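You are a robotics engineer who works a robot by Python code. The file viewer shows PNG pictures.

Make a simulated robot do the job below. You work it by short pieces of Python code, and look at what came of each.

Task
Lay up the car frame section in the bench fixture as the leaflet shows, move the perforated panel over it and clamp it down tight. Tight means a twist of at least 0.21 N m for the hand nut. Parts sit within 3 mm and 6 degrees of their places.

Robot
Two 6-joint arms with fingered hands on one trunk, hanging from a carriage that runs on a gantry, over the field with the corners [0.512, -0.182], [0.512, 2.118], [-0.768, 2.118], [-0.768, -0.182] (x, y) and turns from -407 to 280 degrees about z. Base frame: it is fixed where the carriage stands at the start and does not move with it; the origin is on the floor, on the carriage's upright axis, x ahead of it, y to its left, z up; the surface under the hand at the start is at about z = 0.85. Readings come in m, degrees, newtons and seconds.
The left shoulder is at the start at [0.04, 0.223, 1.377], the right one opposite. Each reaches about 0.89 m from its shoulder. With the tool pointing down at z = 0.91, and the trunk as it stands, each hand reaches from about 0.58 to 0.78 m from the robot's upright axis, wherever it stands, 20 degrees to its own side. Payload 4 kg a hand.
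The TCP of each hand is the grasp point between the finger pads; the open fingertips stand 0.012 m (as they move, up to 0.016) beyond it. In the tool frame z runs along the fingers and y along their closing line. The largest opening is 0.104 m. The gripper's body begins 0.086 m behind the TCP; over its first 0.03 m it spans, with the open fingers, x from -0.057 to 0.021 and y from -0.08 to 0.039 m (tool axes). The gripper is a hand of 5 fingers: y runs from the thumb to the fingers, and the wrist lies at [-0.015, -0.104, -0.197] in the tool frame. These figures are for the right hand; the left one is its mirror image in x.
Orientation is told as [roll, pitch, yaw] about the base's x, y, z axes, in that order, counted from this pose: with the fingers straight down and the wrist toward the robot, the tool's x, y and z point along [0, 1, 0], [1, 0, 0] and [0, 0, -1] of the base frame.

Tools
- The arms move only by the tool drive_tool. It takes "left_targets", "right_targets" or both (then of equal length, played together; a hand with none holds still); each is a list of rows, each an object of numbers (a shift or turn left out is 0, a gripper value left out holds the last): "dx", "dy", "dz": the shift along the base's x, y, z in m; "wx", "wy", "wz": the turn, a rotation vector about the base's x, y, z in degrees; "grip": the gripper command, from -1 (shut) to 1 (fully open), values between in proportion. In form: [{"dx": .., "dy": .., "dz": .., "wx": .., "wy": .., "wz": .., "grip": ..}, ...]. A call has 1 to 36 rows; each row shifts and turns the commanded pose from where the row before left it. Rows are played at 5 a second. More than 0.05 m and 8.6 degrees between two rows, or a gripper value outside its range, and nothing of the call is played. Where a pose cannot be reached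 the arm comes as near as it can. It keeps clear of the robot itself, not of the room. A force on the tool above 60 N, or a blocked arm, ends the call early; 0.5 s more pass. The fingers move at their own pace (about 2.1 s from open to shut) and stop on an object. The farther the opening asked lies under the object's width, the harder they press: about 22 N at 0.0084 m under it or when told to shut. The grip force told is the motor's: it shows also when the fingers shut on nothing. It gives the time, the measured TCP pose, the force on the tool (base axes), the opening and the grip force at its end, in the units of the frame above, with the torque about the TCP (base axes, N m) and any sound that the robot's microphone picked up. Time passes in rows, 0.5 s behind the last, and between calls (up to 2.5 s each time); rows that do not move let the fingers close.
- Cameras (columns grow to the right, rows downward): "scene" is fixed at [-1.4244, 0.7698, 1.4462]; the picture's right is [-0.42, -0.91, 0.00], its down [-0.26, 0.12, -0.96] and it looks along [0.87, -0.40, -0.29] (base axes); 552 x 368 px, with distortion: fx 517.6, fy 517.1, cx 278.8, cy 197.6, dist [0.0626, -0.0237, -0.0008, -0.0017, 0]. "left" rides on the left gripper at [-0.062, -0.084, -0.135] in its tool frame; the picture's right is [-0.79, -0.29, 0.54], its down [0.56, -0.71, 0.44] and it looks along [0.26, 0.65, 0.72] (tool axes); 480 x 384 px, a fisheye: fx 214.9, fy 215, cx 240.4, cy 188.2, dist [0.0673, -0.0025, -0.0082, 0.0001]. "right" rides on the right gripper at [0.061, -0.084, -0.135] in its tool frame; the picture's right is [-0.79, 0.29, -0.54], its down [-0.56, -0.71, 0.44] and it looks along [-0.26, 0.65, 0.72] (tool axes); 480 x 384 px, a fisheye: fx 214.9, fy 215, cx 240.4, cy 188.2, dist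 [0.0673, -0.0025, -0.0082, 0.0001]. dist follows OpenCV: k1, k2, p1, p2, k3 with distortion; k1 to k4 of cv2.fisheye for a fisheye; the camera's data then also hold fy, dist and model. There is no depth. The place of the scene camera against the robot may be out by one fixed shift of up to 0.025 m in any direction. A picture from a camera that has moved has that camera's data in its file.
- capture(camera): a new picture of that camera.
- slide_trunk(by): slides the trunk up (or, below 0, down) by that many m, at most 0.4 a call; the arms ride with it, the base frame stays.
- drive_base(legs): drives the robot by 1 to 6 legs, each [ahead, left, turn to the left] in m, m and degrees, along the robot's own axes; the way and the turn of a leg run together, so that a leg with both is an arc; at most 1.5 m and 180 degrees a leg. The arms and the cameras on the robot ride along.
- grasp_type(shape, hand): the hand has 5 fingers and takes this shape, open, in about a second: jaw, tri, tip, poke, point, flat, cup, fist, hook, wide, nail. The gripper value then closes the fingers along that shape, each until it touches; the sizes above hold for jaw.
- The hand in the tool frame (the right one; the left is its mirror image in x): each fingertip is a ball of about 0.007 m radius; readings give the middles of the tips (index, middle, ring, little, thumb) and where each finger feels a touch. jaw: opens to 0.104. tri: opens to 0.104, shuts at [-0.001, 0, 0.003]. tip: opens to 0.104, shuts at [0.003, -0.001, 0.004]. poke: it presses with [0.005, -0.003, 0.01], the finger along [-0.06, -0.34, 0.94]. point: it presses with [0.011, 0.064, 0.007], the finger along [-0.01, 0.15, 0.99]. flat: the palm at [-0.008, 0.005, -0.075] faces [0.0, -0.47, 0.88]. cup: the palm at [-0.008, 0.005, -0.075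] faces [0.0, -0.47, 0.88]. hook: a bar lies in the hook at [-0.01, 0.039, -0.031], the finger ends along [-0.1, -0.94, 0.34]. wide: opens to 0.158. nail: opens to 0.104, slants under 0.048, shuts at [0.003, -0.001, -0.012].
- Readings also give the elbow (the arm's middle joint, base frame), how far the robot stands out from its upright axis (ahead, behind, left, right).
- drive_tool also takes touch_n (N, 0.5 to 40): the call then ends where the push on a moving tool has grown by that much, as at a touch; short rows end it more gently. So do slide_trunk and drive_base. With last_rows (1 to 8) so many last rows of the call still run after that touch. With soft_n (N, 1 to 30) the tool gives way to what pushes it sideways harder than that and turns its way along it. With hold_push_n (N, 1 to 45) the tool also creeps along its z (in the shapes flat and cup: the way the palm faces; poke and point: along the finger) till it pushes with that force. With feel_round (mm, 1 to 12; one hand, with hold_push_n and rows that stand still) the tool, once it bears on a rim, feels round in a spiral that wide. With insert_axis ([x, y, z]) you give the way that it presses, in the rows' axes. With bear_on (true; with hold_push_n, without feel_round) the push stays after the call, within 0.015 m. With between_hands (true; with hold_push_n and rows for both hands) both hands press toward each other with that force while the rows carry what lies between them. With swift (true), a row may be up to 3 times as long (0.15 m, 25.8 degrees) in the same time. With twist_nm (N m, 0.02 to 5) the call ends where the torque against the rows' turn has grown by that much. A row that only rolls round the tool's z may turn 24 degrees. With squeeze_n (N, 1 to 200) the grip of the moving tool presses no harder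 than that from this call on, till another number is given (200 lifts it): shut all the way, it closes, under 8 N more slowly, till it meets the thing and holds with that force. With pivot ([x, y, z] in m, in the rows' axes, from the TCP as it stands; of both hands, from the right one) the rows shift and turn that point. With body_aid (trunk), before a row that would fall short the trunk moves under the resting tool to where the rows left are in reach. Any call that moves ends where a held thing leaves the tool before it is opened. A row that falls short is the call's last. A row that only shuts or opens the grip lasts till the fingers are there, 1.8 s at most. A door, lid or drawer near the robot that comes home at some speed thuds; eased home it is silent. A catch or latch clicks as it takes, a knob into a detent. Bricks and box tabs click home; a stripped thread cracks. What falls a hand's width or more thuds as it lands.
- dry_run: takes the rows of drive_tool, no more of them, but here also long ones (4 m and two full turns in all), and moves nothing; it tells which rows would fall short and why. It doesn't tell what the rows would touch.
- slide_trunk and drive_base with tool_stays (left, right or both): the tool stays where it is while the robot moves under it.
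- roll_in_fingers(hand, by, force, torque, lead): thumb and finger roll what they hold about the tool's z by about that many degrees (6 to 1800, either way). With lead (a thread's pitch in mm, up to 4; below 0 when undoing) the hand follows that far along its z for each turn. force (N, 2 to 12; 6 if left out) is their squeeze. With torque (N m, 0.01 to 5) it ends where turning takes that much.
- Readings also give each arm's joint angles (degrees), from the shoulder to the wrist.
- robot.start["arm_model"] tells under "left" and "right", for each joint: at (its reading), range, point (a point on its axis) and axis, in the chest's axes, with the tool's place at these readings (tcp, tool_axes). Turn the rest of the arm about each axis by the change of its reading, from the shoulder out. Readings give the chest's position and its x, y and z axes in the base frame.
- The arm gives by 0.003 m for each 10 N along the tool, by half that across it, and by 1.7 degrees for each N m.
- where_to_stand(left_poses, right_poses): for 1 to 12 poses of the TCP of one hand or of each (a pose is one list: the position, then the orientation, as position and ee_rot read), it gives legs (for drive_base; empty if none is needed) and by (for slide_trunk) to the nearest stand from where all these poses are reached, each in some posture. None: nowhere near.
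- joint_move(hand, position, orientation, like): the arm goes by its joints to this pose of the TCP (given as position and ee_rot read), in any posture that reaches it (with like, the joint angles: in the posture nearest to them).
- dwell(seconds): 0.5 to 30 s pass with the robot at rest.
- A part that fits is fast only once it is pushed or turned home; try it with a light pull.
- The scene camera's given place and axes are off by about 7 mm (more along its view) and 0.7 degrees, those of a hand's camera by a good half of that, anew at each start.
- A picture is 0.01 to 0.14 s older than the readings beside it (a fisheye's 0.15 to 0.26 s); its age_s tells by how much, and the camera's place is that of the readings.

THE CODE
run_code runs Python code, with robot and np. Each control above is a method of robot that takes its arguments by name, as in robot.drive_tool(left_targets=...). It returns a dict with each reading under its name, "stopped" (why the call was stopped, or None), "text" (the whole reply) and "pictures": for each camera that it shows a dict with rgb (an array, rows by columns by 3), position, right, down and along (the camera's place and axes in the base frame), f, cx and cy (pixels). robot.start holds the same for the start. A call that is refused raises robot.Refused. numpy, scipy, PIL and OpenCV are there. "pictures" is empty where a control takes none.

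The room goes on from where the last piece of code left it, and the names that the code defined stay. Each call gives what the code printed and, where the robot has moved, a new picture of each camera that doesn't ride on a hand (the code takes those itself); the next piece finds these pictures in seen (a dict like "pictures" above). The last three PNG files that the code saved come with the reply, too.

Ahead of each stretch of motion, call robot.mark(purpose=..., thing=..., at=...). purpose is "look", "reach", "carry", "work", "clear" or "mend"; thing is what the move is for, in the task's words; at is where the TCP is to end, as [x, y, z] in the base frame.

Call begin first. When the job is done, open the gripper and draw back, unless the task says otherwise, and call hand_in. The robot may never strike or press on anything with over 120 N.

Request:
begin()

```text
The code runs in /workdir/runs/start0.
time_s: 0.0
left_position: [0.6176, 0.1823, 1.1]
left_ee_rot: [0.1, 0.0, 0.1]
left_force: [-0.2, -0.1, 0.0]
left_wrist_torque: [-0.01, 0.01, 0.01]
left_finger_gap: 0.1039
left_grip_force: 0.0
left_shape: jaw
left_fingertips: [[-0.0112, 0.0578, 0.0032], [0.0103, 0.0598, 0.0038], [0.0312, 0.0586, -0.0002], [0.0551, 0.0552, -0.0174], [0.0002, -0.0594, 0.0018]]
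left_joint angles: [35.6, -14.5, 0.0, 94.3, -14.5, -92.7, -1.0]
left_elbow: [0.2563, 0.1347, 1.1229]
right_position: [0.5637, -0.2583, 1.1529]
right_ee_rot: [-0.1, 0.0, -0.1]
right_force: [-0.1, 0.6, 0.7]
right_wrist_torque: [0.04, 0.01, 0.0]
right_finger_gap: 0.1034
right_grip_force: 0.1
right_shape: jaw
right_fingertips: [[0.0106, 0.0578, 0.0022], [-0.01, 0.0593, 0.0042], [-0.0315, 0.0587, -0.0005], [-0.0546, 0.0548, -0.0175], [0.0004, -0.0587, 0.0021]]
right_joint angles: [34.8, -2.5, 0.0, 110.9, -2.7, -108.7, -0.9]
right_elbow: [0.2625, -0.2089, 1.1094]
trunk travel left (down, up): [-0.55, 0.25]
robot x, y, heading: [-0.0008, -0.0007, 0.1]
stands out: [0.694, 0.094, 0.291, 0.322]
chest position: [-0.001, -0.0006, 1.3775]
chest axes: [[1.0, 0.0, 0.0], [0.0, 1.0, 0.0], [0.0, 0.0, 1.0]]
at 0 s; pictures: scene
```

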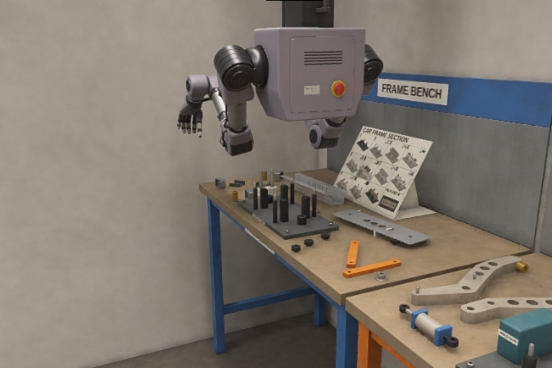

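```python
import cv2, json
from PIL import Image
print(robot.start.keys())
for k,v in robot.start.items():
    if k not in('pictures','text'): print(k,v)
def save(p,name,s=2):
    im=Image.fromarray(p['rgb']); im=im.resize((im.width*s,im.height*s),Image.LANCZOS); im.save(name)
for c in ['left','right','scene']:
    r=robot.capture(camera=c)
    p=r['pictures'][c]
    print({k:v for k,v in p.items() if k!='rgb'})
    globals()['P0'+c]=p
    save(p,c+'0.png',2 if c!='scene' else 3)
```

```text
dict_keys(['stopped', 'text', 'time_s', 'left_position', 'left_ee_rot', 'left_force', 'left_wrist_torque', 'left_finger_gap', 'left_grip_force', 'left_shape', 'left_fingertips', 'left_joint angles', 'left_elbow', 'right_position', 'right_ee_rot', 'right_force', 'right_wrist_torque', 'right_finger_gap', 'right_grip_force', 'right_shape', 'right_fingertips', 'right_joint angles', 'right_elbow', 'trunk travel left (down, up)', 'robot x, y, heading', 'stands out', 'chest position', 'chest axes', 'pictures', 'arm_model'])
stopped None
time_s 0.0
left_position [0.6176, 0.1823, 1.1]
left_ee_rot [0.1, 0.0, 0.1]
left_force [-0.2, -0.1, 0.0]
left_wrist_torque [-0.01, 0.01, 0.01]
left_finger_gap 0.1039
left_grip_force 0.0
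left_shape jaw
left_fingertips [[-0.0112, 0.0578, 0.0032], [0.0103, 0.0598, 0.0038], [0.0312, 0.0586, -0.0002], [0.0551, 0.0552, -0.0174], [0.0002, -0.0594, 0.0018]]
left_joint angles [35.6, -14.5, 0.0, 94.3, -14.5, -92.7, -1.0]
left_elbow [0.2563, 0.1347, 1.1229]
right_position [0.5637, -0.2583, 1.1529]
right_ee_rot [-0.1, 0.0, -0.1]
right_force [-0.1, 0.6, 0.7]
right_wrist_torque [0.04, 0.01, 0.0]
right_finger_gap 0.1034
right_grip_force 0.1
right_shape jaw
right_fingertips [[0.0106, 0.0578, 0.0022], [-0.01, 0.0593, 0.0042], [-0.0315, 0.0587, -0.0005], [-0.0546, 0.0548, -0.0175], [0.0004, -0.0587, 0.0021]]
right_joint angles [34.8, -2.5, 0.0, 110.9, -2.7, -108.7, -0.9]
right_elbow [0.2625, -0.2089, 1.1094]
trunk travel left (down, up) [-0.55, 0.25]
robot x, y, heading [-0.0008, -0.0007, 0.1]
stands out [0.694, 0.094, 0.291, 0.322]
chest position [-0.001, -0.0006, 1.3775]
chest axes [[1.0, 0.0, 0.0], [0.0, 1.0, 0.0], [0.0, 0.0, 1.0]]
arm_model {'left': {'at': [35.56, -14.47, 0.0, 94.26, -14.5, -92.68, -1.04], 'range': [[-66.0, 170.0], [-23.0, 147.0], [0.0, 0.0], [2.0, 144.0], [-164.0, 164.0], [-115.0, 115.0], [-172.0, 172.0]], 'point': [[0.04, 0.1524, 0.0], [0.04, 0.223, 0.0], [0.0981, 0.1972, -0.0813], [0.2584, 0.137, -0.2534], [0.3533, 0.1313, -0.2128], [0.514, 0.1977, -0.0794], [0.5471, 0.1978, -0.1233]], 'axis': [[0.0, -1.0, 0.0], [0.8135, 0.0, 0.5816], [0.0, 0.0, 0.0], [-0.1453, -0.9683, 0.2033], [-0.7694, -0.0185, -0.6385], [0.015, -0.9998, 0.011], [-0.6018, -0.0003, 0.7986]], 'slides': [False, False, False, False, False, False, False], 'tcp': [0.6184, 0.1828, -0.2766], 'tool_axes': [[-0.0005, 1.0, 0.0], [1.0, 0.0005, 0.0], [0.0, 0.0, -1.0]]}, 'right': {'at': [34.82, -2.51, 0.0, 110.9, -2.67, -108.7, -0.89], 'range': [[-66.0, 170.0], [-23.0, 147.0], [0.0, 0.0], [2.0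, 144.0], [-164.0, 164.0], [-115.0, 115.0], [-172.0, 172.0]], 'point': [[0.04, -0.1523, 0.0], [0.04, -0.223, 0.0], [0.0989, -0.2185, -0.0847], [0.2612, -0.2079, -0.2649], [0.3419, -0.2082, -0.2003], [0.4593, -0.2741, -0.0274], [0.4924, -0.2741, -0.0713]], 'axis': [[0.0, -1.0, 0.0], [-0.8209, 0.0, -0.571], [0.0, 0.0, 0.0], [0.025, -0.999, -0.0359], [0.5634, -0.0156, 0.826], [-0.0135, -0.9999, -0.0097], [0.6018, -0.0003, -0.7986]], 'slides': [False, False, False, False, False, False, False], 'tcp': [0.5638, -0.2591, -0.2247], 'tool_axes': [[0.001, 1.0, 0.0003], [1.0, -0.001, 0.0], [0.0, 0.0003, -1.0]]}}
{'position': array([0.5338, 0.1212, 1.2364]), 'right': array([-0.2871, -0.7888, -0.5435]), 'down': array([-0.7062,  0.5577, -0.4363]), 'along': array([ 0.6473,  0.2585, -0.7171]), 'f': 214.9, 'cx': 240.4, 'cy': 188.2, 'fy': 215.0, 'dist': array([ 0.0673, -0.0025, -0.0082,  0.0001]), 'model': 'fisheye', 'age_s': 0.182}
{'position': array([ 0.4784, -0.1974,  1.2887]), 'right': array([ 0.2889, -0.7889,  0.5423]), 'down': array([-0.7063, -0.558 , -0.4356]), 'along': array([ 0.6464, -0.2572, -0.7184]), 'f': 214.9, 'cx': 240.4, 'cy': 188.2, 'fy': 215.0, 'dist': array([ 0.0673, -0.0025, -0.0082,  0.0001]), 'model': 'fisheye', 'age_s': 0.235}
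{'position': array([-1.4244,  0.7698,  1.4462]), 'right': array([-0.421 , -0.9071,  0.    ]), 'down': array([-0.2604,  0.1209, -0.9579]), 'along': array([ 0.8689, -0.4033, -0.2871]), 'f': 517.6, 'cx': 278.8, 'cy': 197.6, 'fy': 517.1, 'dist': array([ 0.0626, -0.0237, -0.0008, -0.0017,  0.    ]), 'model': 'radial', 'age_s': 0.112}
at 0 s; pictures: left0.png, right0.png, scene0.png
```

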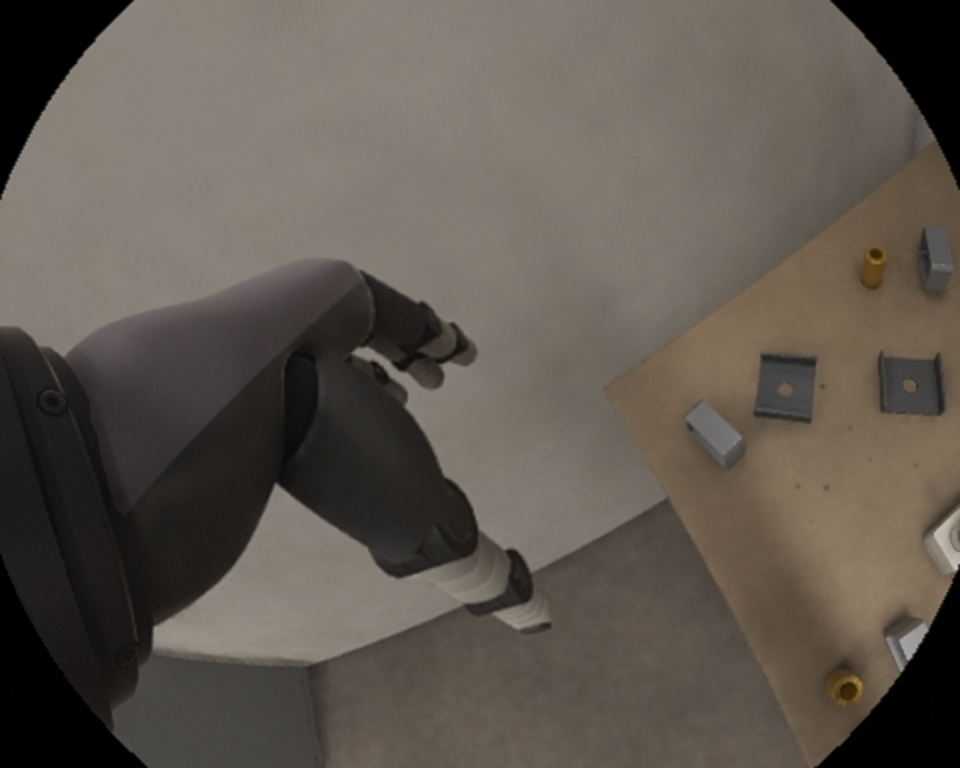

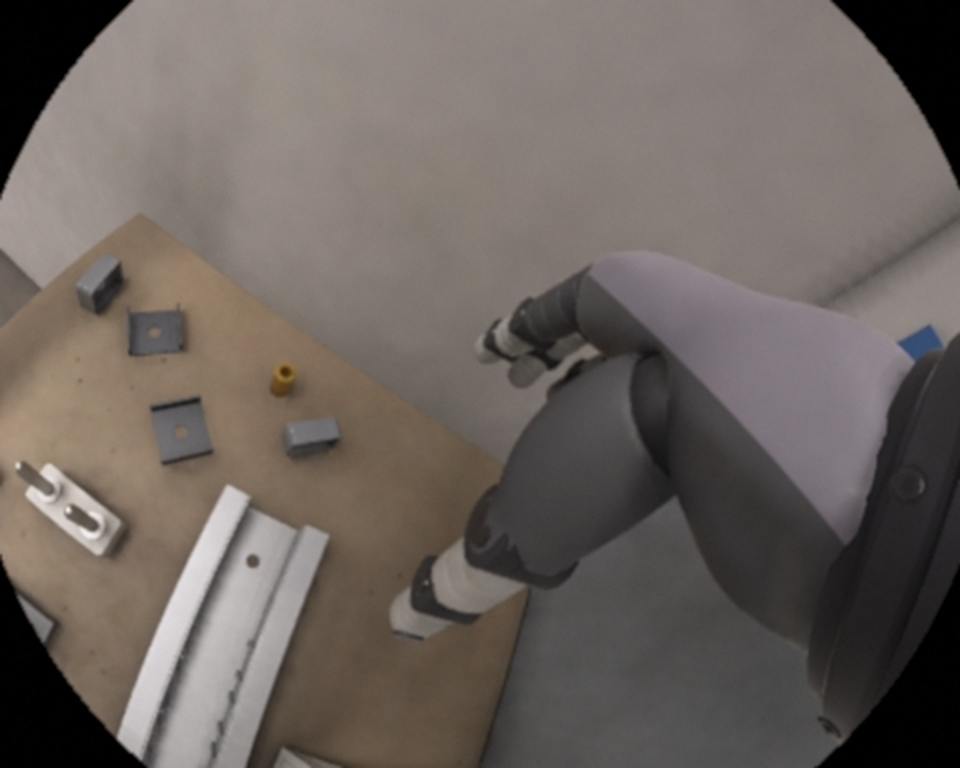

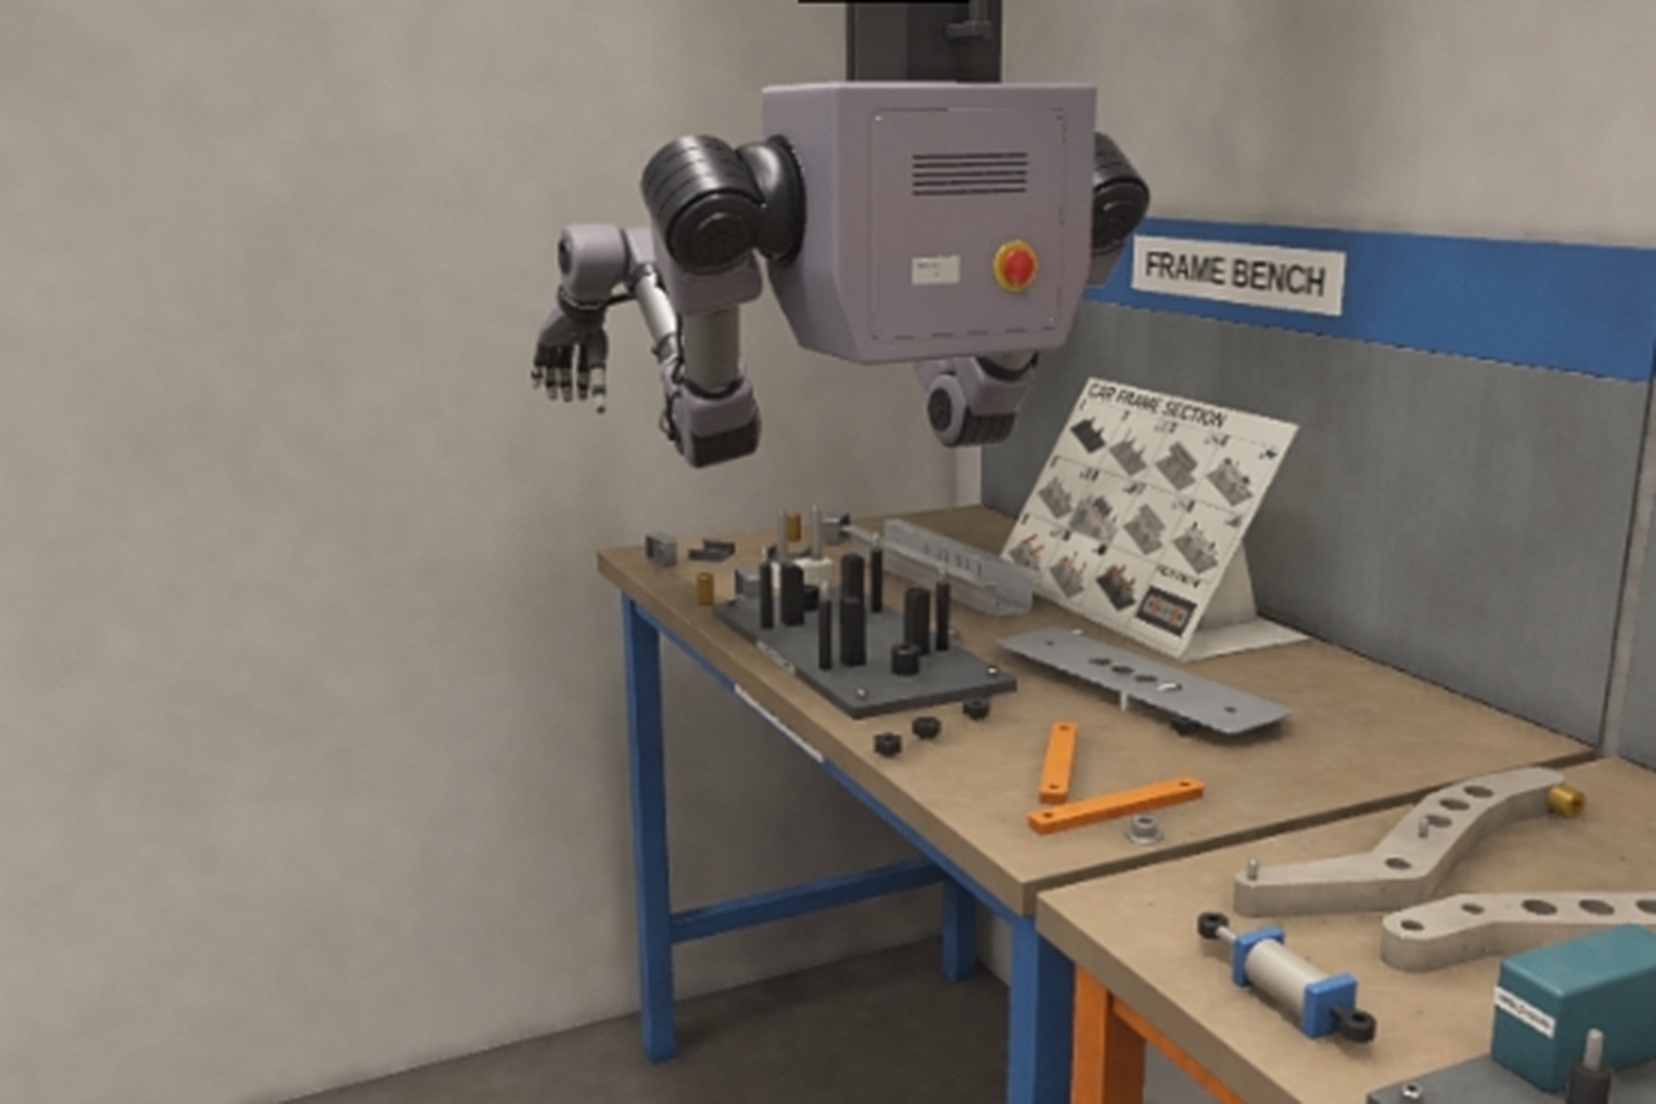

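```python
from scipy.spatial.transform import Rotation as Rot
np.set_printoptions(precision=4,suppress=True,linewidth=160)
def camR(p): return np.array([p['right'],p['down'],p['along']],float)
def proj(p,X):
    X=np.asarray(X,float); sh=X.shape[:-1]; X=X.reshape(-1,3)
    c=(X-np.array(p['position']))@camR(p).T
    d=p['dist']
    if p['model']=='fisheye':
        r=np.hypot(c[:,0],c[:,1])+1e-12; th=np.arctan2(r,c[:,2])
        td=th*(1+d[0]*th**2+d[1]*th**4+d[2]*th**6+d[3]*th**8)
        u=p['f']*td*c[:,0]/r+p['cx']; v=p['fy']*td*c[:,1]/r+p['cy']
        u[th>1.45]=-1e4
    else:
        x=c[:,0]/c[:,2];y=c[:,1]/c[:,2];r2=x*x+y*y
        k=1+d[0]*r2+d[1]*r2**2+d[4]*r2**3
        xd=x*k+2*d[2]*x*y+d[3]*(r2+2*x*x); yd=y*k+d[2]*(r2+2*y*y)+2*d[3]*x*y
        u=p['f']*xd+p['cx']; v=p['fy']*yd+p['cy']
        u[(c[:,2]<0.01)|(r2>1.5)]=-1e4
    return np.stack([u,v],-1).reshape(sh+(2,))
def ray(p,uv):
    uv=np.asarray(uv,float).reshape(-1,2)
    d=p['dist']
    xd=(uv[:,0]-p['cx'])/p['f']; yd=(uv[:,1]-p['cy'])/p['fy']
    if p['model']=='fisheye':
        td=np.hypot(xd,yd)+1e-12; th=td.copy()
        for i in range(30):
            th=th-(th*(1+d[0]*th**2+d[1]*th**4+d[2]*th**6+d[3]*th**8)-td)/(1+3*d[0]*th**2+5*d[1]*th**4+7*d[2]*th**6+9*d[3]*th**8)
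        c=np.stack([np.sin(th)*xd/td,np.sin(th)*yd/td,np.cos(th)],-1)
    else:
        x=xd.copy();y=yd.copy()
        for i in range(30):
            r2=x*x+y*y;k=1+d[0]*r2+d[1]*r2**2+d[4]*r2**3
            x=(xd-2*d[2]*x*y-d[3]*(r2+2*x*x))/k; y=(yd-d[2]*(r2+2*y*y)-2*d[3]*x*y)/k
        c=np.stack([x,y,np.ones_like(x)],-1); c/=np.linalg.norm(c,axis=1,keepdims=True)
    return c@np.linalg.inv(camR(p)).T
def onz(p,uv,z=0.85):
    r=ray(p,uv); o=np.array(p['position'])
    X=o+r*((z-o[2])/r[:,2])[:,None]
    return X[0] if len(X)==1 else X
def tri(obs):
    A=np.zeros((3,3));b=np.zeros(3);L=[]
    for p,uv in obs:
        r=ray(p,uv)[0]; r/=np.linalg.norm(r); M=np.eye(3)-np.outer(r,r); A+=M; b+=M@p['position']; L.append((M,p['position']))
    X=np.linalg.solve(A,b)
    return X,np.array([np.linalg.norm(M@(X-o)) for M,o in L])
def ortho(p,xr,yr,z=0.85,res=0.001,name=None,grid=0.05):
    # view as from a robot facing -y: picture right = -x, picture up = -y
    xs=np.arange(xr[1],xr[0],-res); ys=np.arange(yr[0],yr[1],res)
    X,Y=np.meshgrid(xs,ys); uv=proj(p,np.stack([X,Y,np.full_like(X,z)],-1)).astype(np.float32)
    im=cv2.remap(p['rgb'],uv[...,0],uv[...,1],cv2.INTER_CUBIC).copy()
    if grid:
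        ov=im.copy()
        for x in np.arange(np.ceil(xr[0]/grid)*grid,xr[1],grid):
            c=int(round((xr[1]-x)/res)); cv2.line(ov,(c,0),(c,im.shape[0]),(0,255,255),1); cv2.putText(im,'%.2f'%x,(c+2,12),0,0.4,(255,255,0),1);cv2.putText(ov,'%.2f'%x,(c+2,12),0,0.4,(255,255,0),1)
        for y in np.arange(np.ceil(yr[0]/grid)*grid,yr[1],grid):
            c=int(round((y-yr[0])/res)); cv2.line(ov,(0,c),(im.shape[1],c),(0,255,255),1); cv2.putText(im,'%.2f'%y,(2,c-2),0,0.4,(255,255,0),1);cv2.putText(ov,'%.2f'%y,(2,c-2),0,0.4,(255,255,0),1)
        im=cv2.addWeighted(im,0.8,ov,0.2,0)
    if name: Image.fromarray(im).save(name)
    return im
def avgcap(c,n=6):
    ps=[robot.capture(camera=c)['pictures'][c] for i in range(n)]
    p=dict(ps[-1]); p['rgb']=np.clip(np.mean([q['rgb'].astype(float) for q in ps],0)+0.5,0,255).astype(np.uint8); return p
S0=avgcap('scene',12); L0=avgcap('left'); R0=avgcap('right')
print(np.abs(S0['rgb'].astype(float)-P0scene['rgb']).mean())
ortho(S0,(-0.6,0.9),(-0.8,0.15),res=0.001,name='o_s.png',grid=0.1)
a=ortho(L0,(0.3,0.9),(-0.7,0.15),res=0.001,grid=0.05);b=ortho(R0,(0.3,0.9),(-0.7,0.15),res=0.001,grid=0.05)
Image.fromarray(np.hstack([a,b])).save('o_lr.png')
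def crop(p,x0,y0,x1,y1,s,name=None):
    im=cv2.resize(p['rgb'][y0:y1,x0:x1],None,fx=s,fy=s,interpolation=cv2.INTER_CUBIC)
    if name: Image.fromarray(im).save(name)
    return im
crop(S0,190,110,450,300,6,'s_crop.png')
```

```text
0.6157927037387103
at 0 s; pictures: o_s.png, o_lr.png, s_crop.png
```

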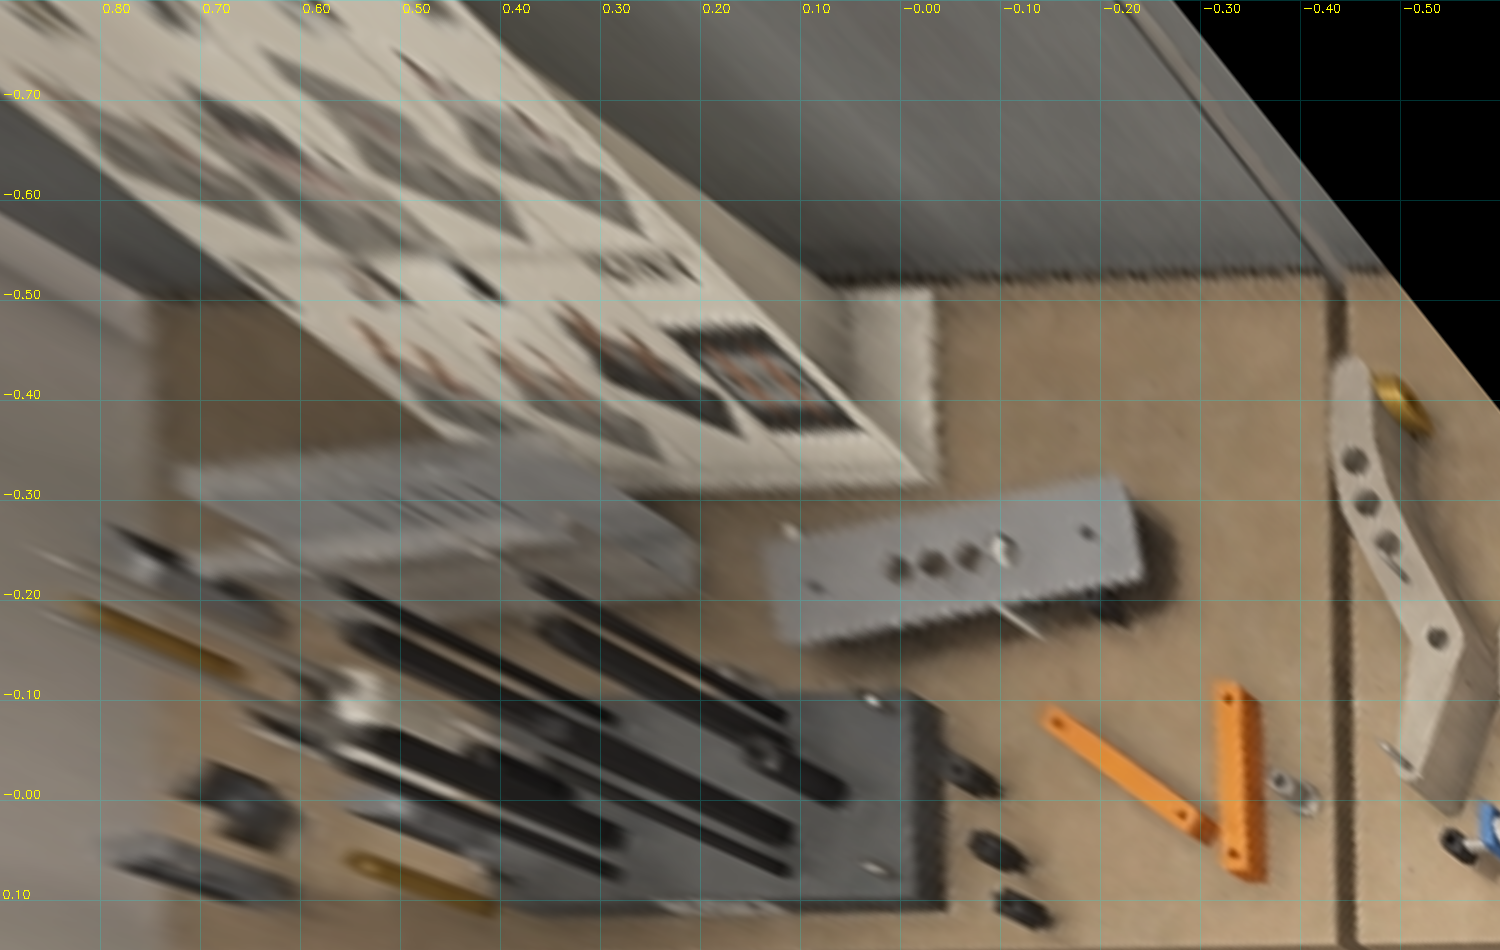

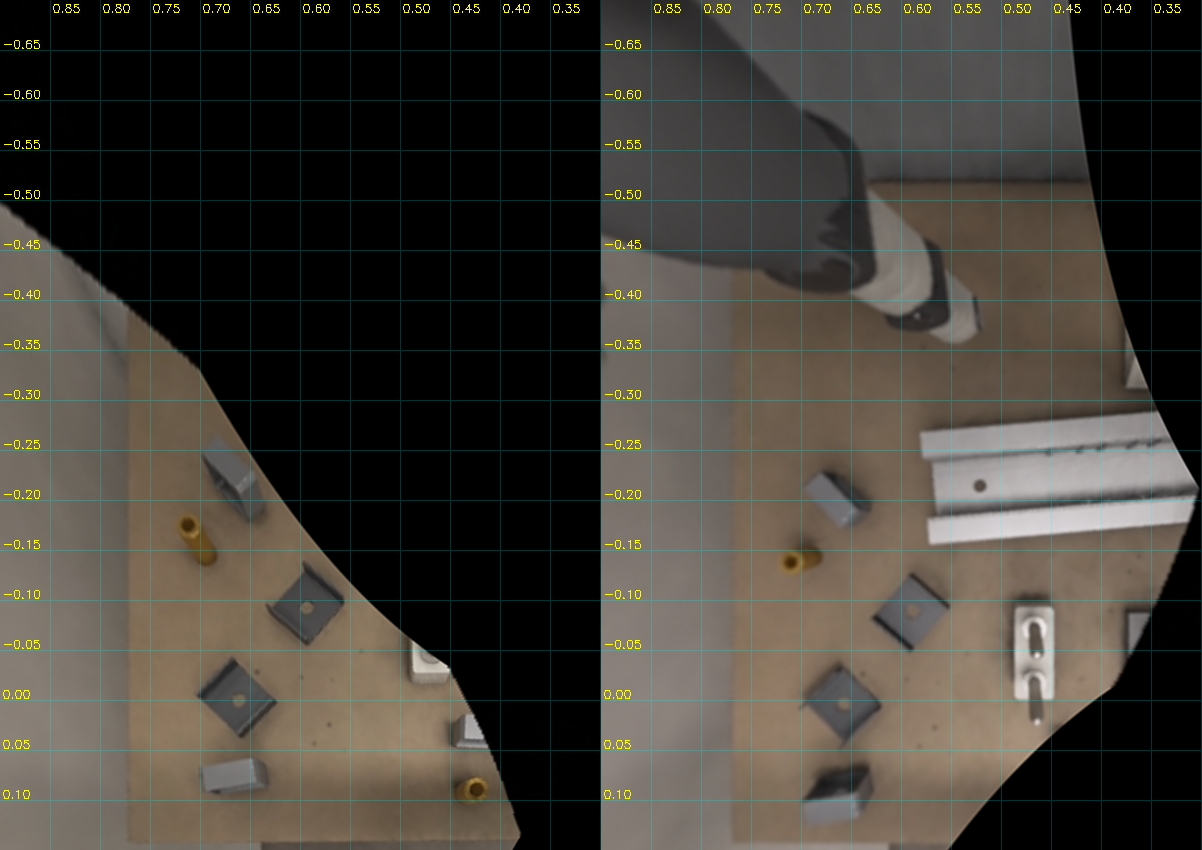

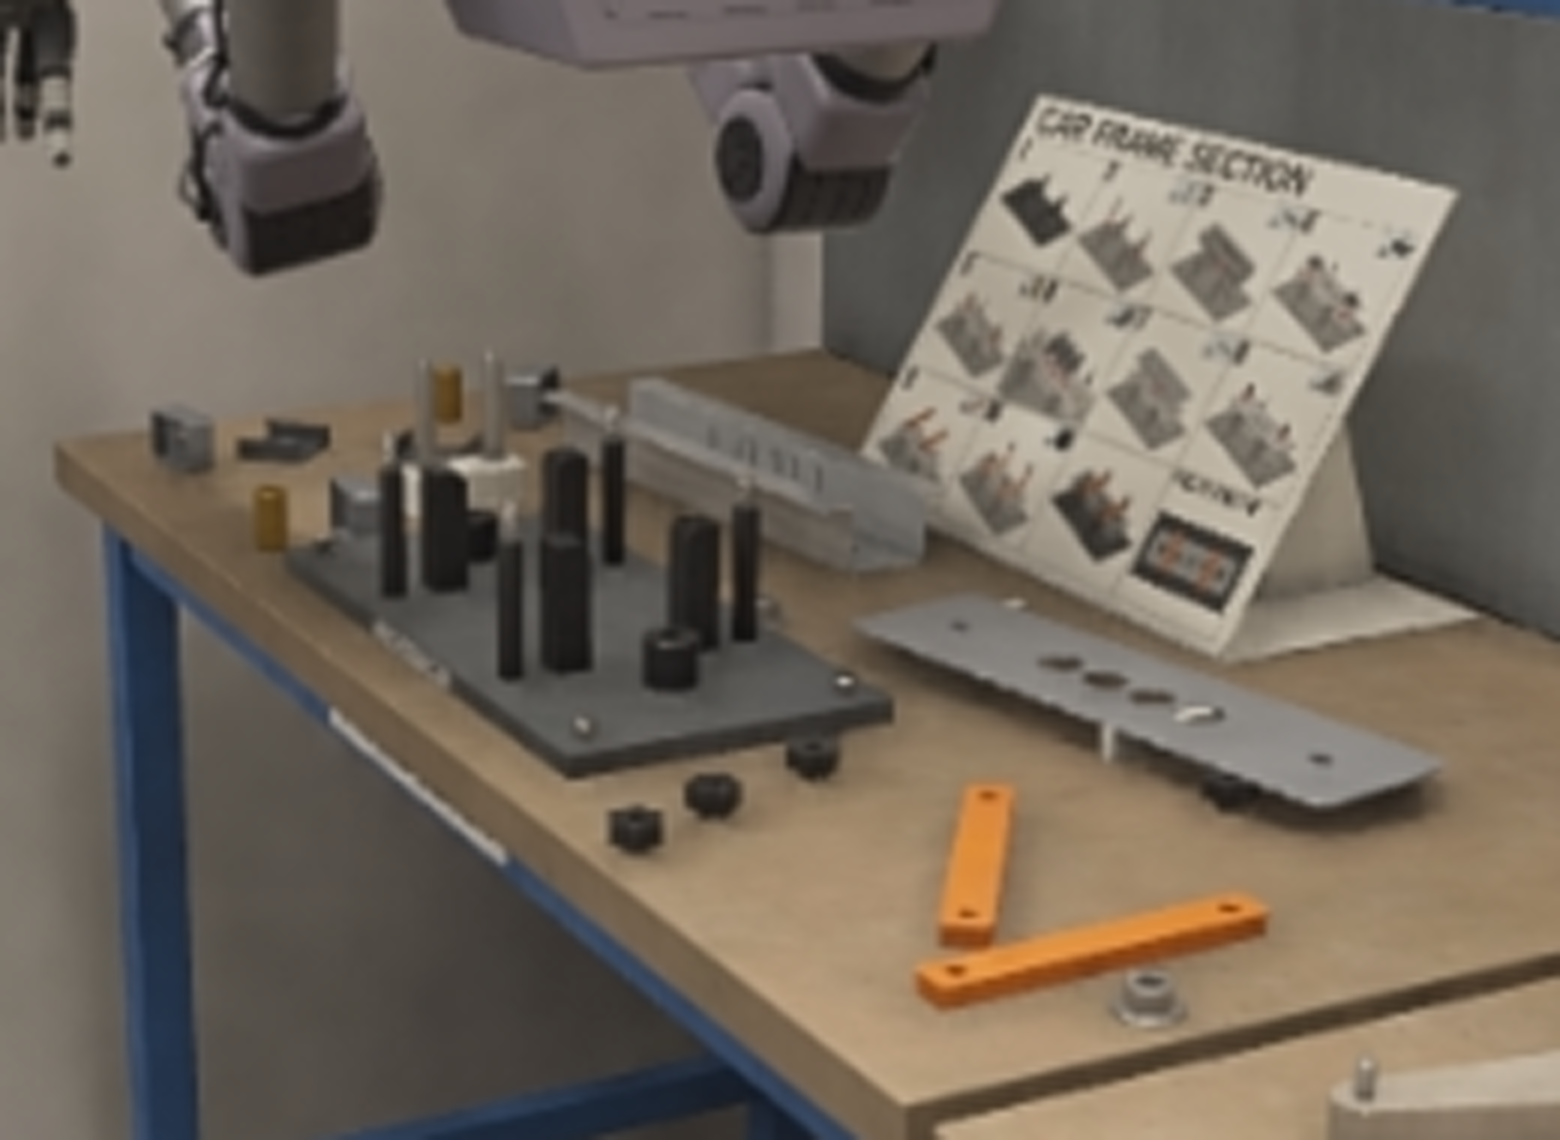

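```python
from scipy.optimize import least_squares
AM=robot.start['arm_model']
B0=np.array([[0,1,0],[1,0,0],[0,0,-1.]]).T  # columns tool x,y,z
def rpy2R(e): return Rot.from_euler('xyz',e,degrees=True).as_matrix()@B0
def R2rpy(R): return Rot.from_matrix(R@B0.T).as_euler('xyz',degrees=True)
def rod(a,th):
    K=np.array([[0,-a[2],a[1]],[a[2],0,-a[0]],[-a[1],a[0],0]]); return np.eye(3)+np.sin(th)*K+(1-np.cos(th))*K@K
JI=[0,1,3,4,5,6]
def fk(h,q,allp=False):
    m=AM[h]; R=np.eye(3); t=np.zeros(3); pts=[];axs=[]
    for i in JI:
        a=np.array(m['axis'][i]); a=a/np.linalg.norm(a); p=np.array(m['point'][i])
        pts.append(R@p+t); axs.append(R@a)
        Ri=rod(a,np.radians(q[i]-m['at'][i])); t=t+R@(p-Ri@p); R=R@Ri
    P=R@np.array(m['tcp'])+t; T=R@np.array(m['tool_axes']).T
    return (P,T,np.array(pts),np.array(axs)) if allp else (P,T)
def ik(h,P,T,q0,it=60):
    q=np.array(q0,float); rg=np.array(AM[h]['range'])
    for k in range(it):
        p,t,pts,axs=fk(h,q,True)
        e=np.r_[P-p,0.3*Rot.from_matrix(T@t.T).as_rotvec()]
        if np.linalg.norm(e)<2e-5: break
        J=np.vstack([np.cross(axs,p-pts).T,0.3*axs.T])
        dq=np.linalg.solve(J.T@J+1e-5*np.eye(6),J.T@e); n=np.abs(dq).max()
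        if n>0.3: dq*=0.3/n
        q[JI]+=np.degrees(dq); q=np.clip(q,rg[:,0],rg[:,1])
    return q,np.linalg.norm(e)
def Rz(d): return Rot.from_euler('z',d,degrees=True).as_matrix()
def ikw(h,P,T,stand,q0=None):
    # stand = x,y,heading,chest z
    C=Rz(stand[2]); return ik(h,C.T@(np.array(P)-[stand[0],stand[1],stand[3]]),C.T@T,AM[h]['at'] if q0 is None else q0)
def margin(h,q):
    rg=np.array(AM[h]['range']); return np.minimum(q-rg[:,0],rg[:,1]-q)[JI].min()
for cz in [1.3775,1.48]:
  for yaw in [0,-45,-90,45]:
    print('cz',cz,'yaw',yaw)
    for x in np.arange(0.8,0.34,-0.075):
        s=''
        for y in np.arange(0.6,-0.21,-0.1):
            q,e=ikw('left',[x,y,0.93],rpy2R([0,0,yaw]),[0,0,0,cz])
            s+=' %3d'%margin('left',q) if e<1e-3 else '   .'
        print('%.2f'%x,s)
print(robot.where_to_stand(left_poses=[[0.19,0.0,0.95,0,0,-90],[0.47,-0.05,0.92,0,0,-90]],right_poses=[[0.19,0.0,0.95,0,0,-90]]))
# leaflet corners
for n,uv in dict(bl=(190+860/6,110+450/6),br=(190+1230/6,110+660/6)).items(): print(n,onz(S0,uv))
for z in [1.05,1.1,1.15]: print(z,onz(S0,(190+1460/6,110+190/6),z),onz(S0,(190+1040/6,110+95/6),z))
```

```text
cz 1.3775 yaw 0
0.80    .   .   .   .   .   .   .   .   .
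0.73    .   .  12  25  16   7   .   .   .
0.65    .  47  38  26  14   3   .   .   .
0.58   51  53  42  27  12   .   .   .   .
0.50   61  50  40  29   8   .   .   .   .
0.43   49  37  27  23   4   .   .   .   .
0.35    .   .  18  12   .   .   .   .   .
cz 1.3775 yaw -45
0.80    .   .   .   .   .   .   .   .   .
0.73    .   .   .   .   .   .   .   .   .
0.65    .   .  35  34  23  12   2   .   .
0.58    .  36  35  33  23   9   .   .   .
0.50   34  39  39  32  23   5   .   .   .
0.43   43  51  35  27  24   .   .   .   .
0.35   44  26  24  15  12   .   .   .   .
cz 1.3775 yaw -90
0.80    .   .   .   .   .   .   .   .   .
0.73    .   .   .   .   .   .   .   .   .
0.65    .   .   .   .   .   .   .   .   .
0.58    .   .   .  13  13  15   4   .   .
0.50    .  11   9   9   7   8   .   .   .
0.43    .  12  15  11   4   2   .   .   .
0.35   12  26  30  21   5   .   .   .   .
cz 1.3775 yaw 45
0.80    .   .   .   .   .   .   .   .   .
0.73    .   .   .  16   0   .   .   .   .
0.65    .  38  29  18   8   .   .   .   .
0.58   52  43  30  17   4   .   .   .   .
0.50   50  41  33  15   .   .   .   .   .
0.43   48  37  31  13   .   .   .   .   .
0.35    .  25  20  10   .   .   .   .   .
cz 1.48 yaw 0
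0.80    .   .   .   .   .   .   .   .   .
0.73    .   .   .   .   .   .   .   .   .
0.65    .   .  35  25  15   6   0   .   .
0.58    .  48  38  26  14   2   .   .   .
0.50   52  53  42  27  12   .   .   .   .
0.43   62  54  44  28   9   .   .   .   .
0.35   42  38  35  29   6   .   .   .   .
cz 1.48 yaw -45
0.80    .   .   .   .   .   .   .   .   .
0.73    .   .   .   .   .   .   .   .   .
0.65    .   .   .   .  23  14   .   .   .
0.58    .   .  44  35  23  11   1   .   .
0.50    .  46  47  38  23   9   .   .   .
0.43   31  51  52  42  24   5   .   .   .
0.35   51  50  41  32  24   2   .   .   .
cz 1.48 yaw -90
0.80    .   .   .   .   .   .   .   .   .
0.73    .   .   .   .   .   .   .   .   .
0.65    .   .   .   .   .   .   .   .   .
0.58    .   .   .   .  25  16   .   .   .
0.50    .   .  22  21  21  14   3   .   .
0.43    .  19  20  19  17  12   .   .   .
0.35    .  23  26  23  17  10   .   .   .
cz 1.48 yaw 45
0.80    .   .   .   .   .   .   .   .   .
0.73    .   .   .   .   .   .   .   .   .
0.65    .   .  26  19  11   .   .   .   .
0.58   23  39  29  18   8   .   .   .   .
0.50   52  43  30  17   4   .   .   .   .
0.43   58  47  32  16   0   .   .   .   .
0.35   44  44  34  14   .   .   .   .   .
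{'stopped': None, 'text': 'legs: None\nby: None', 'legs': None, 'by': None, 'pictures': {}}
bl [ 0.4536 -0.3643  0.85  ]
br [-0.0393 -0.3213  0.85  ]
1.05 [ 0.2365 -0.7062  1.05  ] [ 0.72   -0.6862  1.05  ]
1.1 [ 0.0269 -0.5199  1.1   ] [ 0.4494 -0.5024  1.1   ]
1.15 [-0.1827 -0.3336  1.15  ] [ 0.1787 -0.3187  1.15  ]
at 0 s; pictures: scene
```

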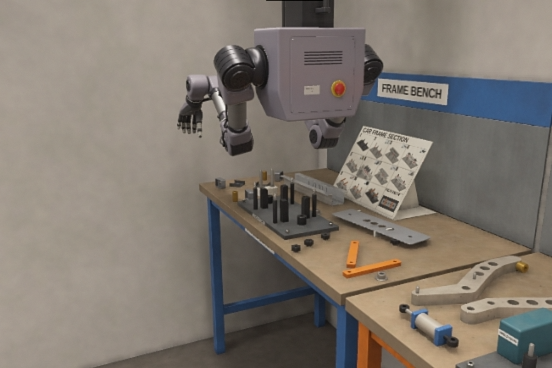

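```python
VIEWS=[]; LOG=[]
ST=dict(robot.start)
def upd(r):
    global ST
    if 'left_position' in r: ST=r
    LOG.append({k:v for k,v in r.items() if k!='pictures'})
    return r
def snap(c,n=4,tag=''):
    p=avgcap(c,n); p['cam']=c; p['tag']=tag
    if c!='scene':
        p['tcp']=np.array(ST[c+'_position']); p['rot']=np.array(ST[c+'_ee_rot']); p['tips']=np.array(ST[c+'_fingertips'])
    p['id']=len(VIEWS); VIEWS.append(p); return p
for p,c in((L0,'left'),(R0,'right')):
    p['cam']=c;p['tag']='start';p['tcp']=np.array(ST[c+'_position']); p['rot']=np.array(ST[c+'_ee_rot']); p['tips']=np.array(ST[c+'_fingertips']);p['id']=len(VIEWS);VIEWS.append(p)
def show(r,h=None):
    ks=['stopped','time_s','robot x, y, heading','chest position']
    for hh in (['left','right'] if h is None else [h]): ks+=[hh+'_'+k for k in ['position','ee_rot','force','wrist_torque','finger_gap','grip_force','joint angles']]
    print('; '.join('%s: %s'%(k,r.get(k)) for k in ks))
    known=set(robot.start.keys())
    for k,v in r.items():
        if k not in known: print('  +',k,v)
robot.mark(purpose='look',thing='leaflet and bench fixture',at=[0.23,-0.07,1.10])
r=upd(robot.drive_base(legs=[[-0.393/2,0.471/2,-45]])); show(r); print(r['text'])
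a=snap('left',tag='mid');b=snap('right',tag='mid'); save(a,'l.png');save(b,'r.png')
```

```text
stopped: None; time_s: 2.7; robot x, y, heading: [-0.0815, 0.2828, -45.5]; chest position: [-0.0823, 0.2835, 1.3763]; left_position: [0.4791, -0.0317, 1.1]; left_ee_rot: [0.1, 0.0, -45.6]; left_force: [0.1, -0.7, 0.1]; left_wrist_torque: [0.0, 0.01, 0.0]; left_finger_gap: 0.1039; left_grip_force: 0.0; left_joint angles: [35.6, -14.5, 0.0, 94.3, -14.5, -92.7, -1.0]; right_position: [0.1256, -0.3015, 1.1516]; right_ee_rot: [-0.1, 0.1, -45.7]; right_force: [0.5, -0.5, 0.9]; right_wrist_torque: [-0.01, -0.03, 0.0]; right_finger_gap: 0.1038; right_grip_force: 0.1; right_joint angles: [34.8, -2.5, 0.0, 110.9, -2.7, -108.7, -0.9]
time_s: 2.7
left_position: [0.4791, -0.0317, 1.1]
left_ee_rot: [0.1, 0.0, -45.6]
left_force: [0.1, -0.7, 0.1]
left_wrist_torque: [0.0, 0.01, 0.0]
left_finger_gap: 0.1039
left_grip_force: 0.0
left_shape: jaw
left_fingertips: [[-0.0112, 0.0578, 0.0032], [0.0103, 0.0598, 0.0038], [0.0312, 0.0586, -0.0002], [0.0551, 0.0552, -0.0174], [0.0002, -0.0594, 0.0018]]
left_joint angles: [35.6, -14.5, 0.0, 94.3, -14.5, -92.7, -1.0]
left_elbow: [0.1939, 0.1942, 1.1258]
right_position: [0.1256, -0.3015, 1.1516]
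right_ee_rot: [-0.1, 0.1, -45.7]
right_force: [0.5, -0.5, 0.9]
right_wrist_torque: [-0.01, -0.03, 0.0]
right_finger_gap: 0.1038
right_grip_force: 0.1
right_shape: jaw
right_fingertips: [[0.0106, 0.0578, 0.0022], [-0.01, 0.0593, 0.0042], [-0.0315, 0.0587, -0.0005], [-0.0546, 0.0548, -0.0175], [0.0004, -0.0587, 0.0021]]
right_joint angles: [34.8, -2.5, 0.0, 110.9, -2.7, -108.7, -0.9]
right_elbow: [-0.0483, -0.0524, 1.112]
trunk travel left (down, up): [-0.55, 0.25]
robot x, y, heading: [-0.0815, 0.2828, -45.5]
stands out: [0.694, 0.094, 0.291, 0.322]
chest position: [-0.0823, 0.2835, 1.3763]
chest axes: [[0.6975, -0.7166, -0.0002], [0.7166, 0.6975, 0.0], [0.0001, -0.0002, 1.0]]
at 3 s; pictures: scene, l.png, r.png
```

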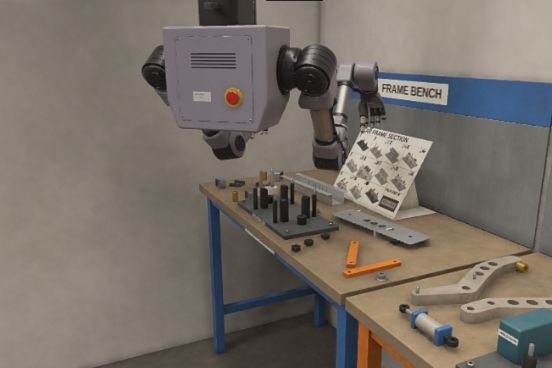

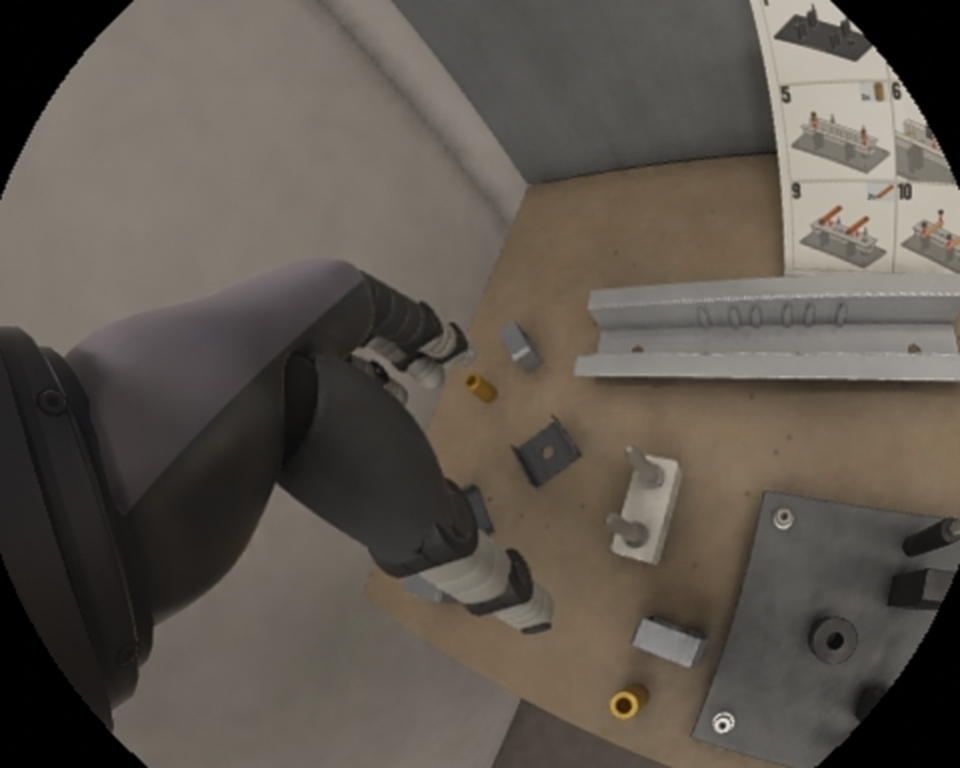

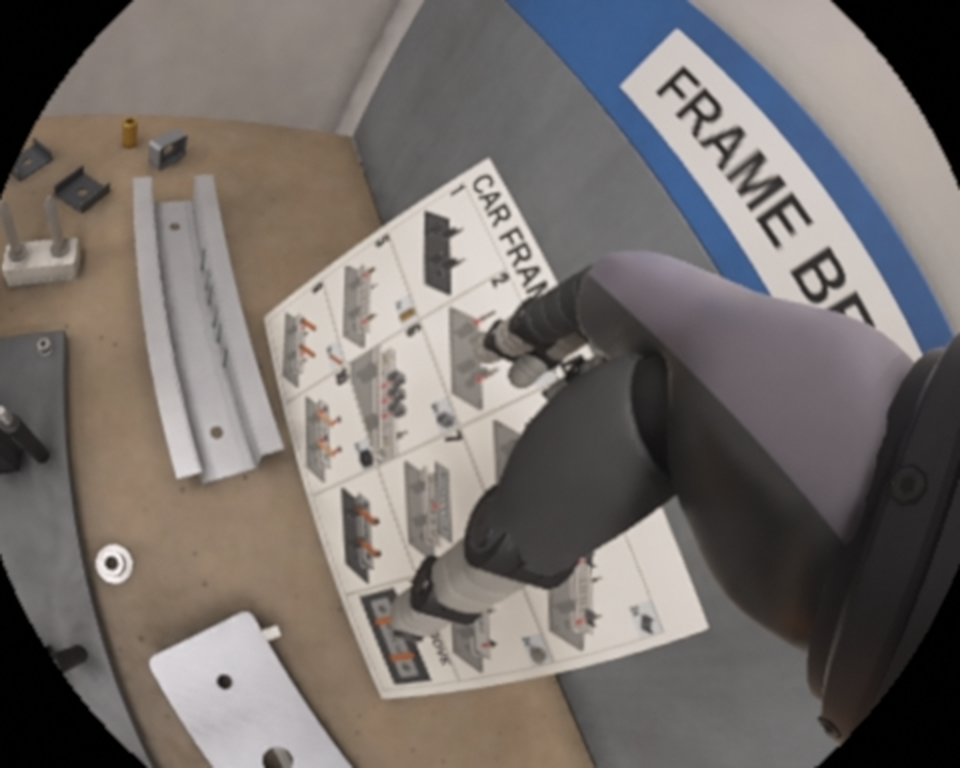

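```python
def base_leg(x,y,hd):
    bx,by,bh=ST['robot x, y, heading']; d=Rz(-bh)[:2,:2]@np.array([x-bx,y-by]); th=np.radians(hd-bh)
    if abs(th)>1e-4:
        V=np.array([[np.sin(th),-(1-np.cos(th))],[1-np.cos(th),np.sin(th)]])/th; d=np.linalg.solve(V,d)
    return [float(d[0]),float(d[1]),float(hd-bh)]
r=upd(robot.drive_base(legs=[base_leg(0.08,0.53,-90)])); show(r)
a=snap('left',tag='face');b=snap('right',tag='face'); save(a,'l.png');save(b,'r.png')
V=VIEWS
print(tri([(V[3],(266/2,320/2)),(V[2],(786/2,275/2))]))
print(tri([(V[3],(490/2,158/2)),(S0,(190+1040/6,110+95/6))]))
print(tri([(V[3],(708/2,628/2)),(S0,(190+1460/6,110+190/6))]))
print(tri([(V[3],(384/2,698/2)),(S0,(190+1230/6,110+660/6))]))
```

```text
stopped: None; time_s: 5.3; robot x, y, heading: [0.0763, 0.5298, -90.9]; chest position: [0.0785, 0.5294, 1.3774]; left_position: [0.2479, -0.0937, 1.0997]; left_ee_rot: [0.0, 0.1, -91.2]; left_force: [-0.4, -0.2, 0.5]; left_wrist_torque: [-0.02, 0.0, -0.01]; left_finger_gap: 0.1039; left_grip_force: 0.1; left_joint angles: [35.6, -14.5, 0.0, 94.3, -14.5, -92.7, -1.0]; right_position: [-0.1927, -0.0302, 1.152]; right_ee_rot: [0.0, 0.1, -91.2]; right_force: [-0.3, 0.2, 0.0]; right_wrist_torque: [0.01, 0.03, -0.01]; right_finger_gap: 0.1038; right_grip_force: 0.1; right_joint angles: [34.8, -2.5, 0.0, 110.9, -2.6, -108.7, -0.9]
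(array([ 0.3838, -0.3163,  0.8485]), array([0.0006, 0.0006]))
(array([ 0.3879, -0.4646,  1.1129]), array([0.0037, 0.0037]))
(array([-0.0394, -0.4613,  1.1163]), array([0.0006, 0.0006]))
(array([-0.0426, -0.3165,  0.8511]), array([0.0019, 0.0019]))
at 5 s; pictures: scene, l.png, r.png
```

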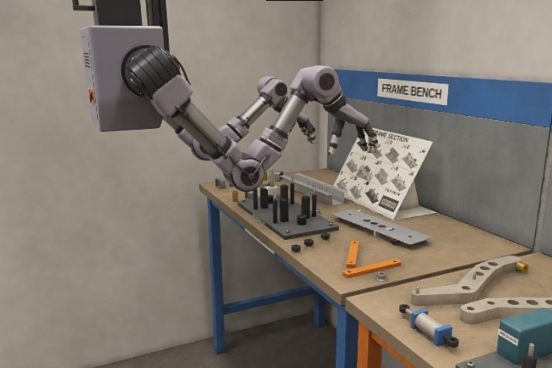

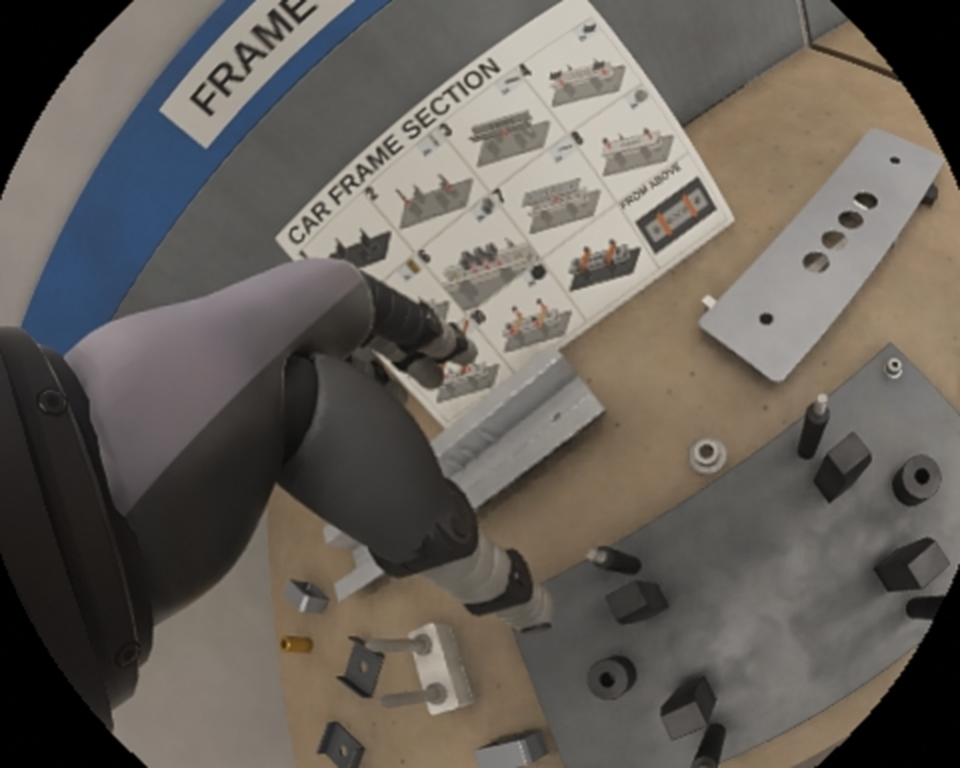

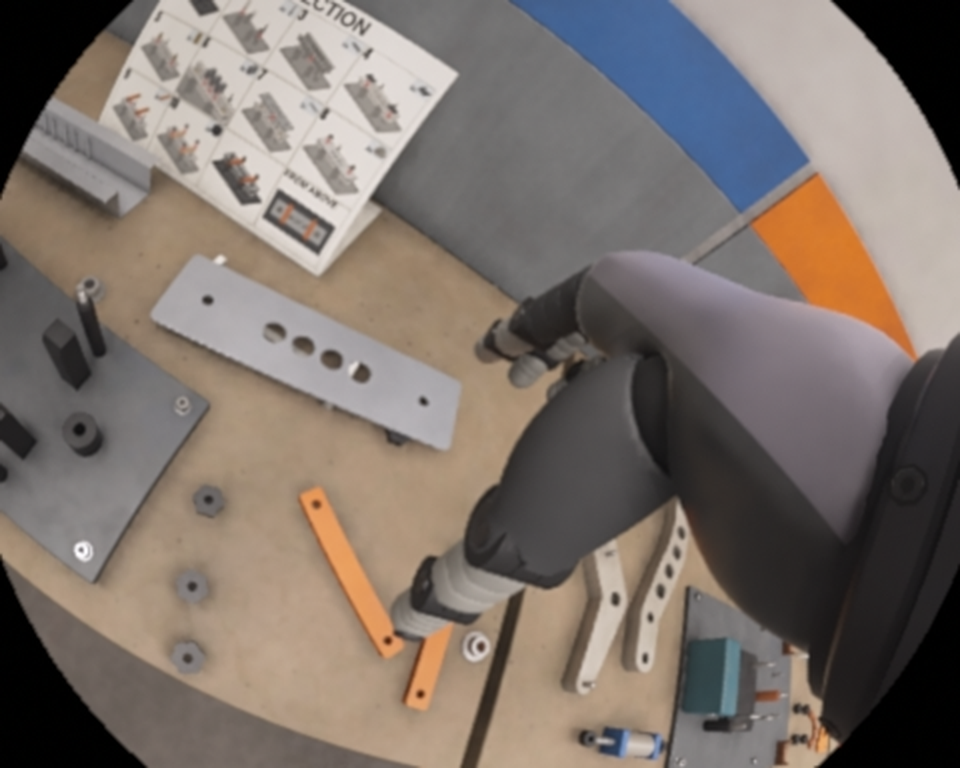

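```python
def rect(p,O,U,Vv,ur,vr,res,name=None):
    us=np.arange(ur[0],ur[1],res); vs=np.arange(vr[0],vr[1],res); A,Bb=np.meshgrid(us,vs)
    X=np.array(O)+A[...,None]*np.array(U)+Bb[...,None]*np.array(Vv)
    uv=proj(p,X).astype(np.float32); im=cv2.remap(p['rgb'],uv[...,0],uv[...,1],cv2.INTER_CUBIC)
    if name: Image.fromarray(im).save(name)
    return im
def sharp(im,s=3,a=1.0):
    f=im.astype(np.float32); return np.clip(f+a*(f-cv2.GaussianBlur(f,(0,0),s)),0,255).astype(np.uint8)
LO=np.array([0.386,-0.463,1.1145]); LU=np.array([-1,0,0.]); LV=np.array([0,0.147,-0.2645]); LV/=np.linalg.norm(LV)
for i,n in((4,'a.png'),(3,'b.png')):
    Image.fromarray(sharp(rect(V[i],LO,LU,LV,(-0.01,0.44),(-0.01,0.31),0.0003),6,1)).save(n)
```

```text
at 5 s; pictures: a.png, b.png
```

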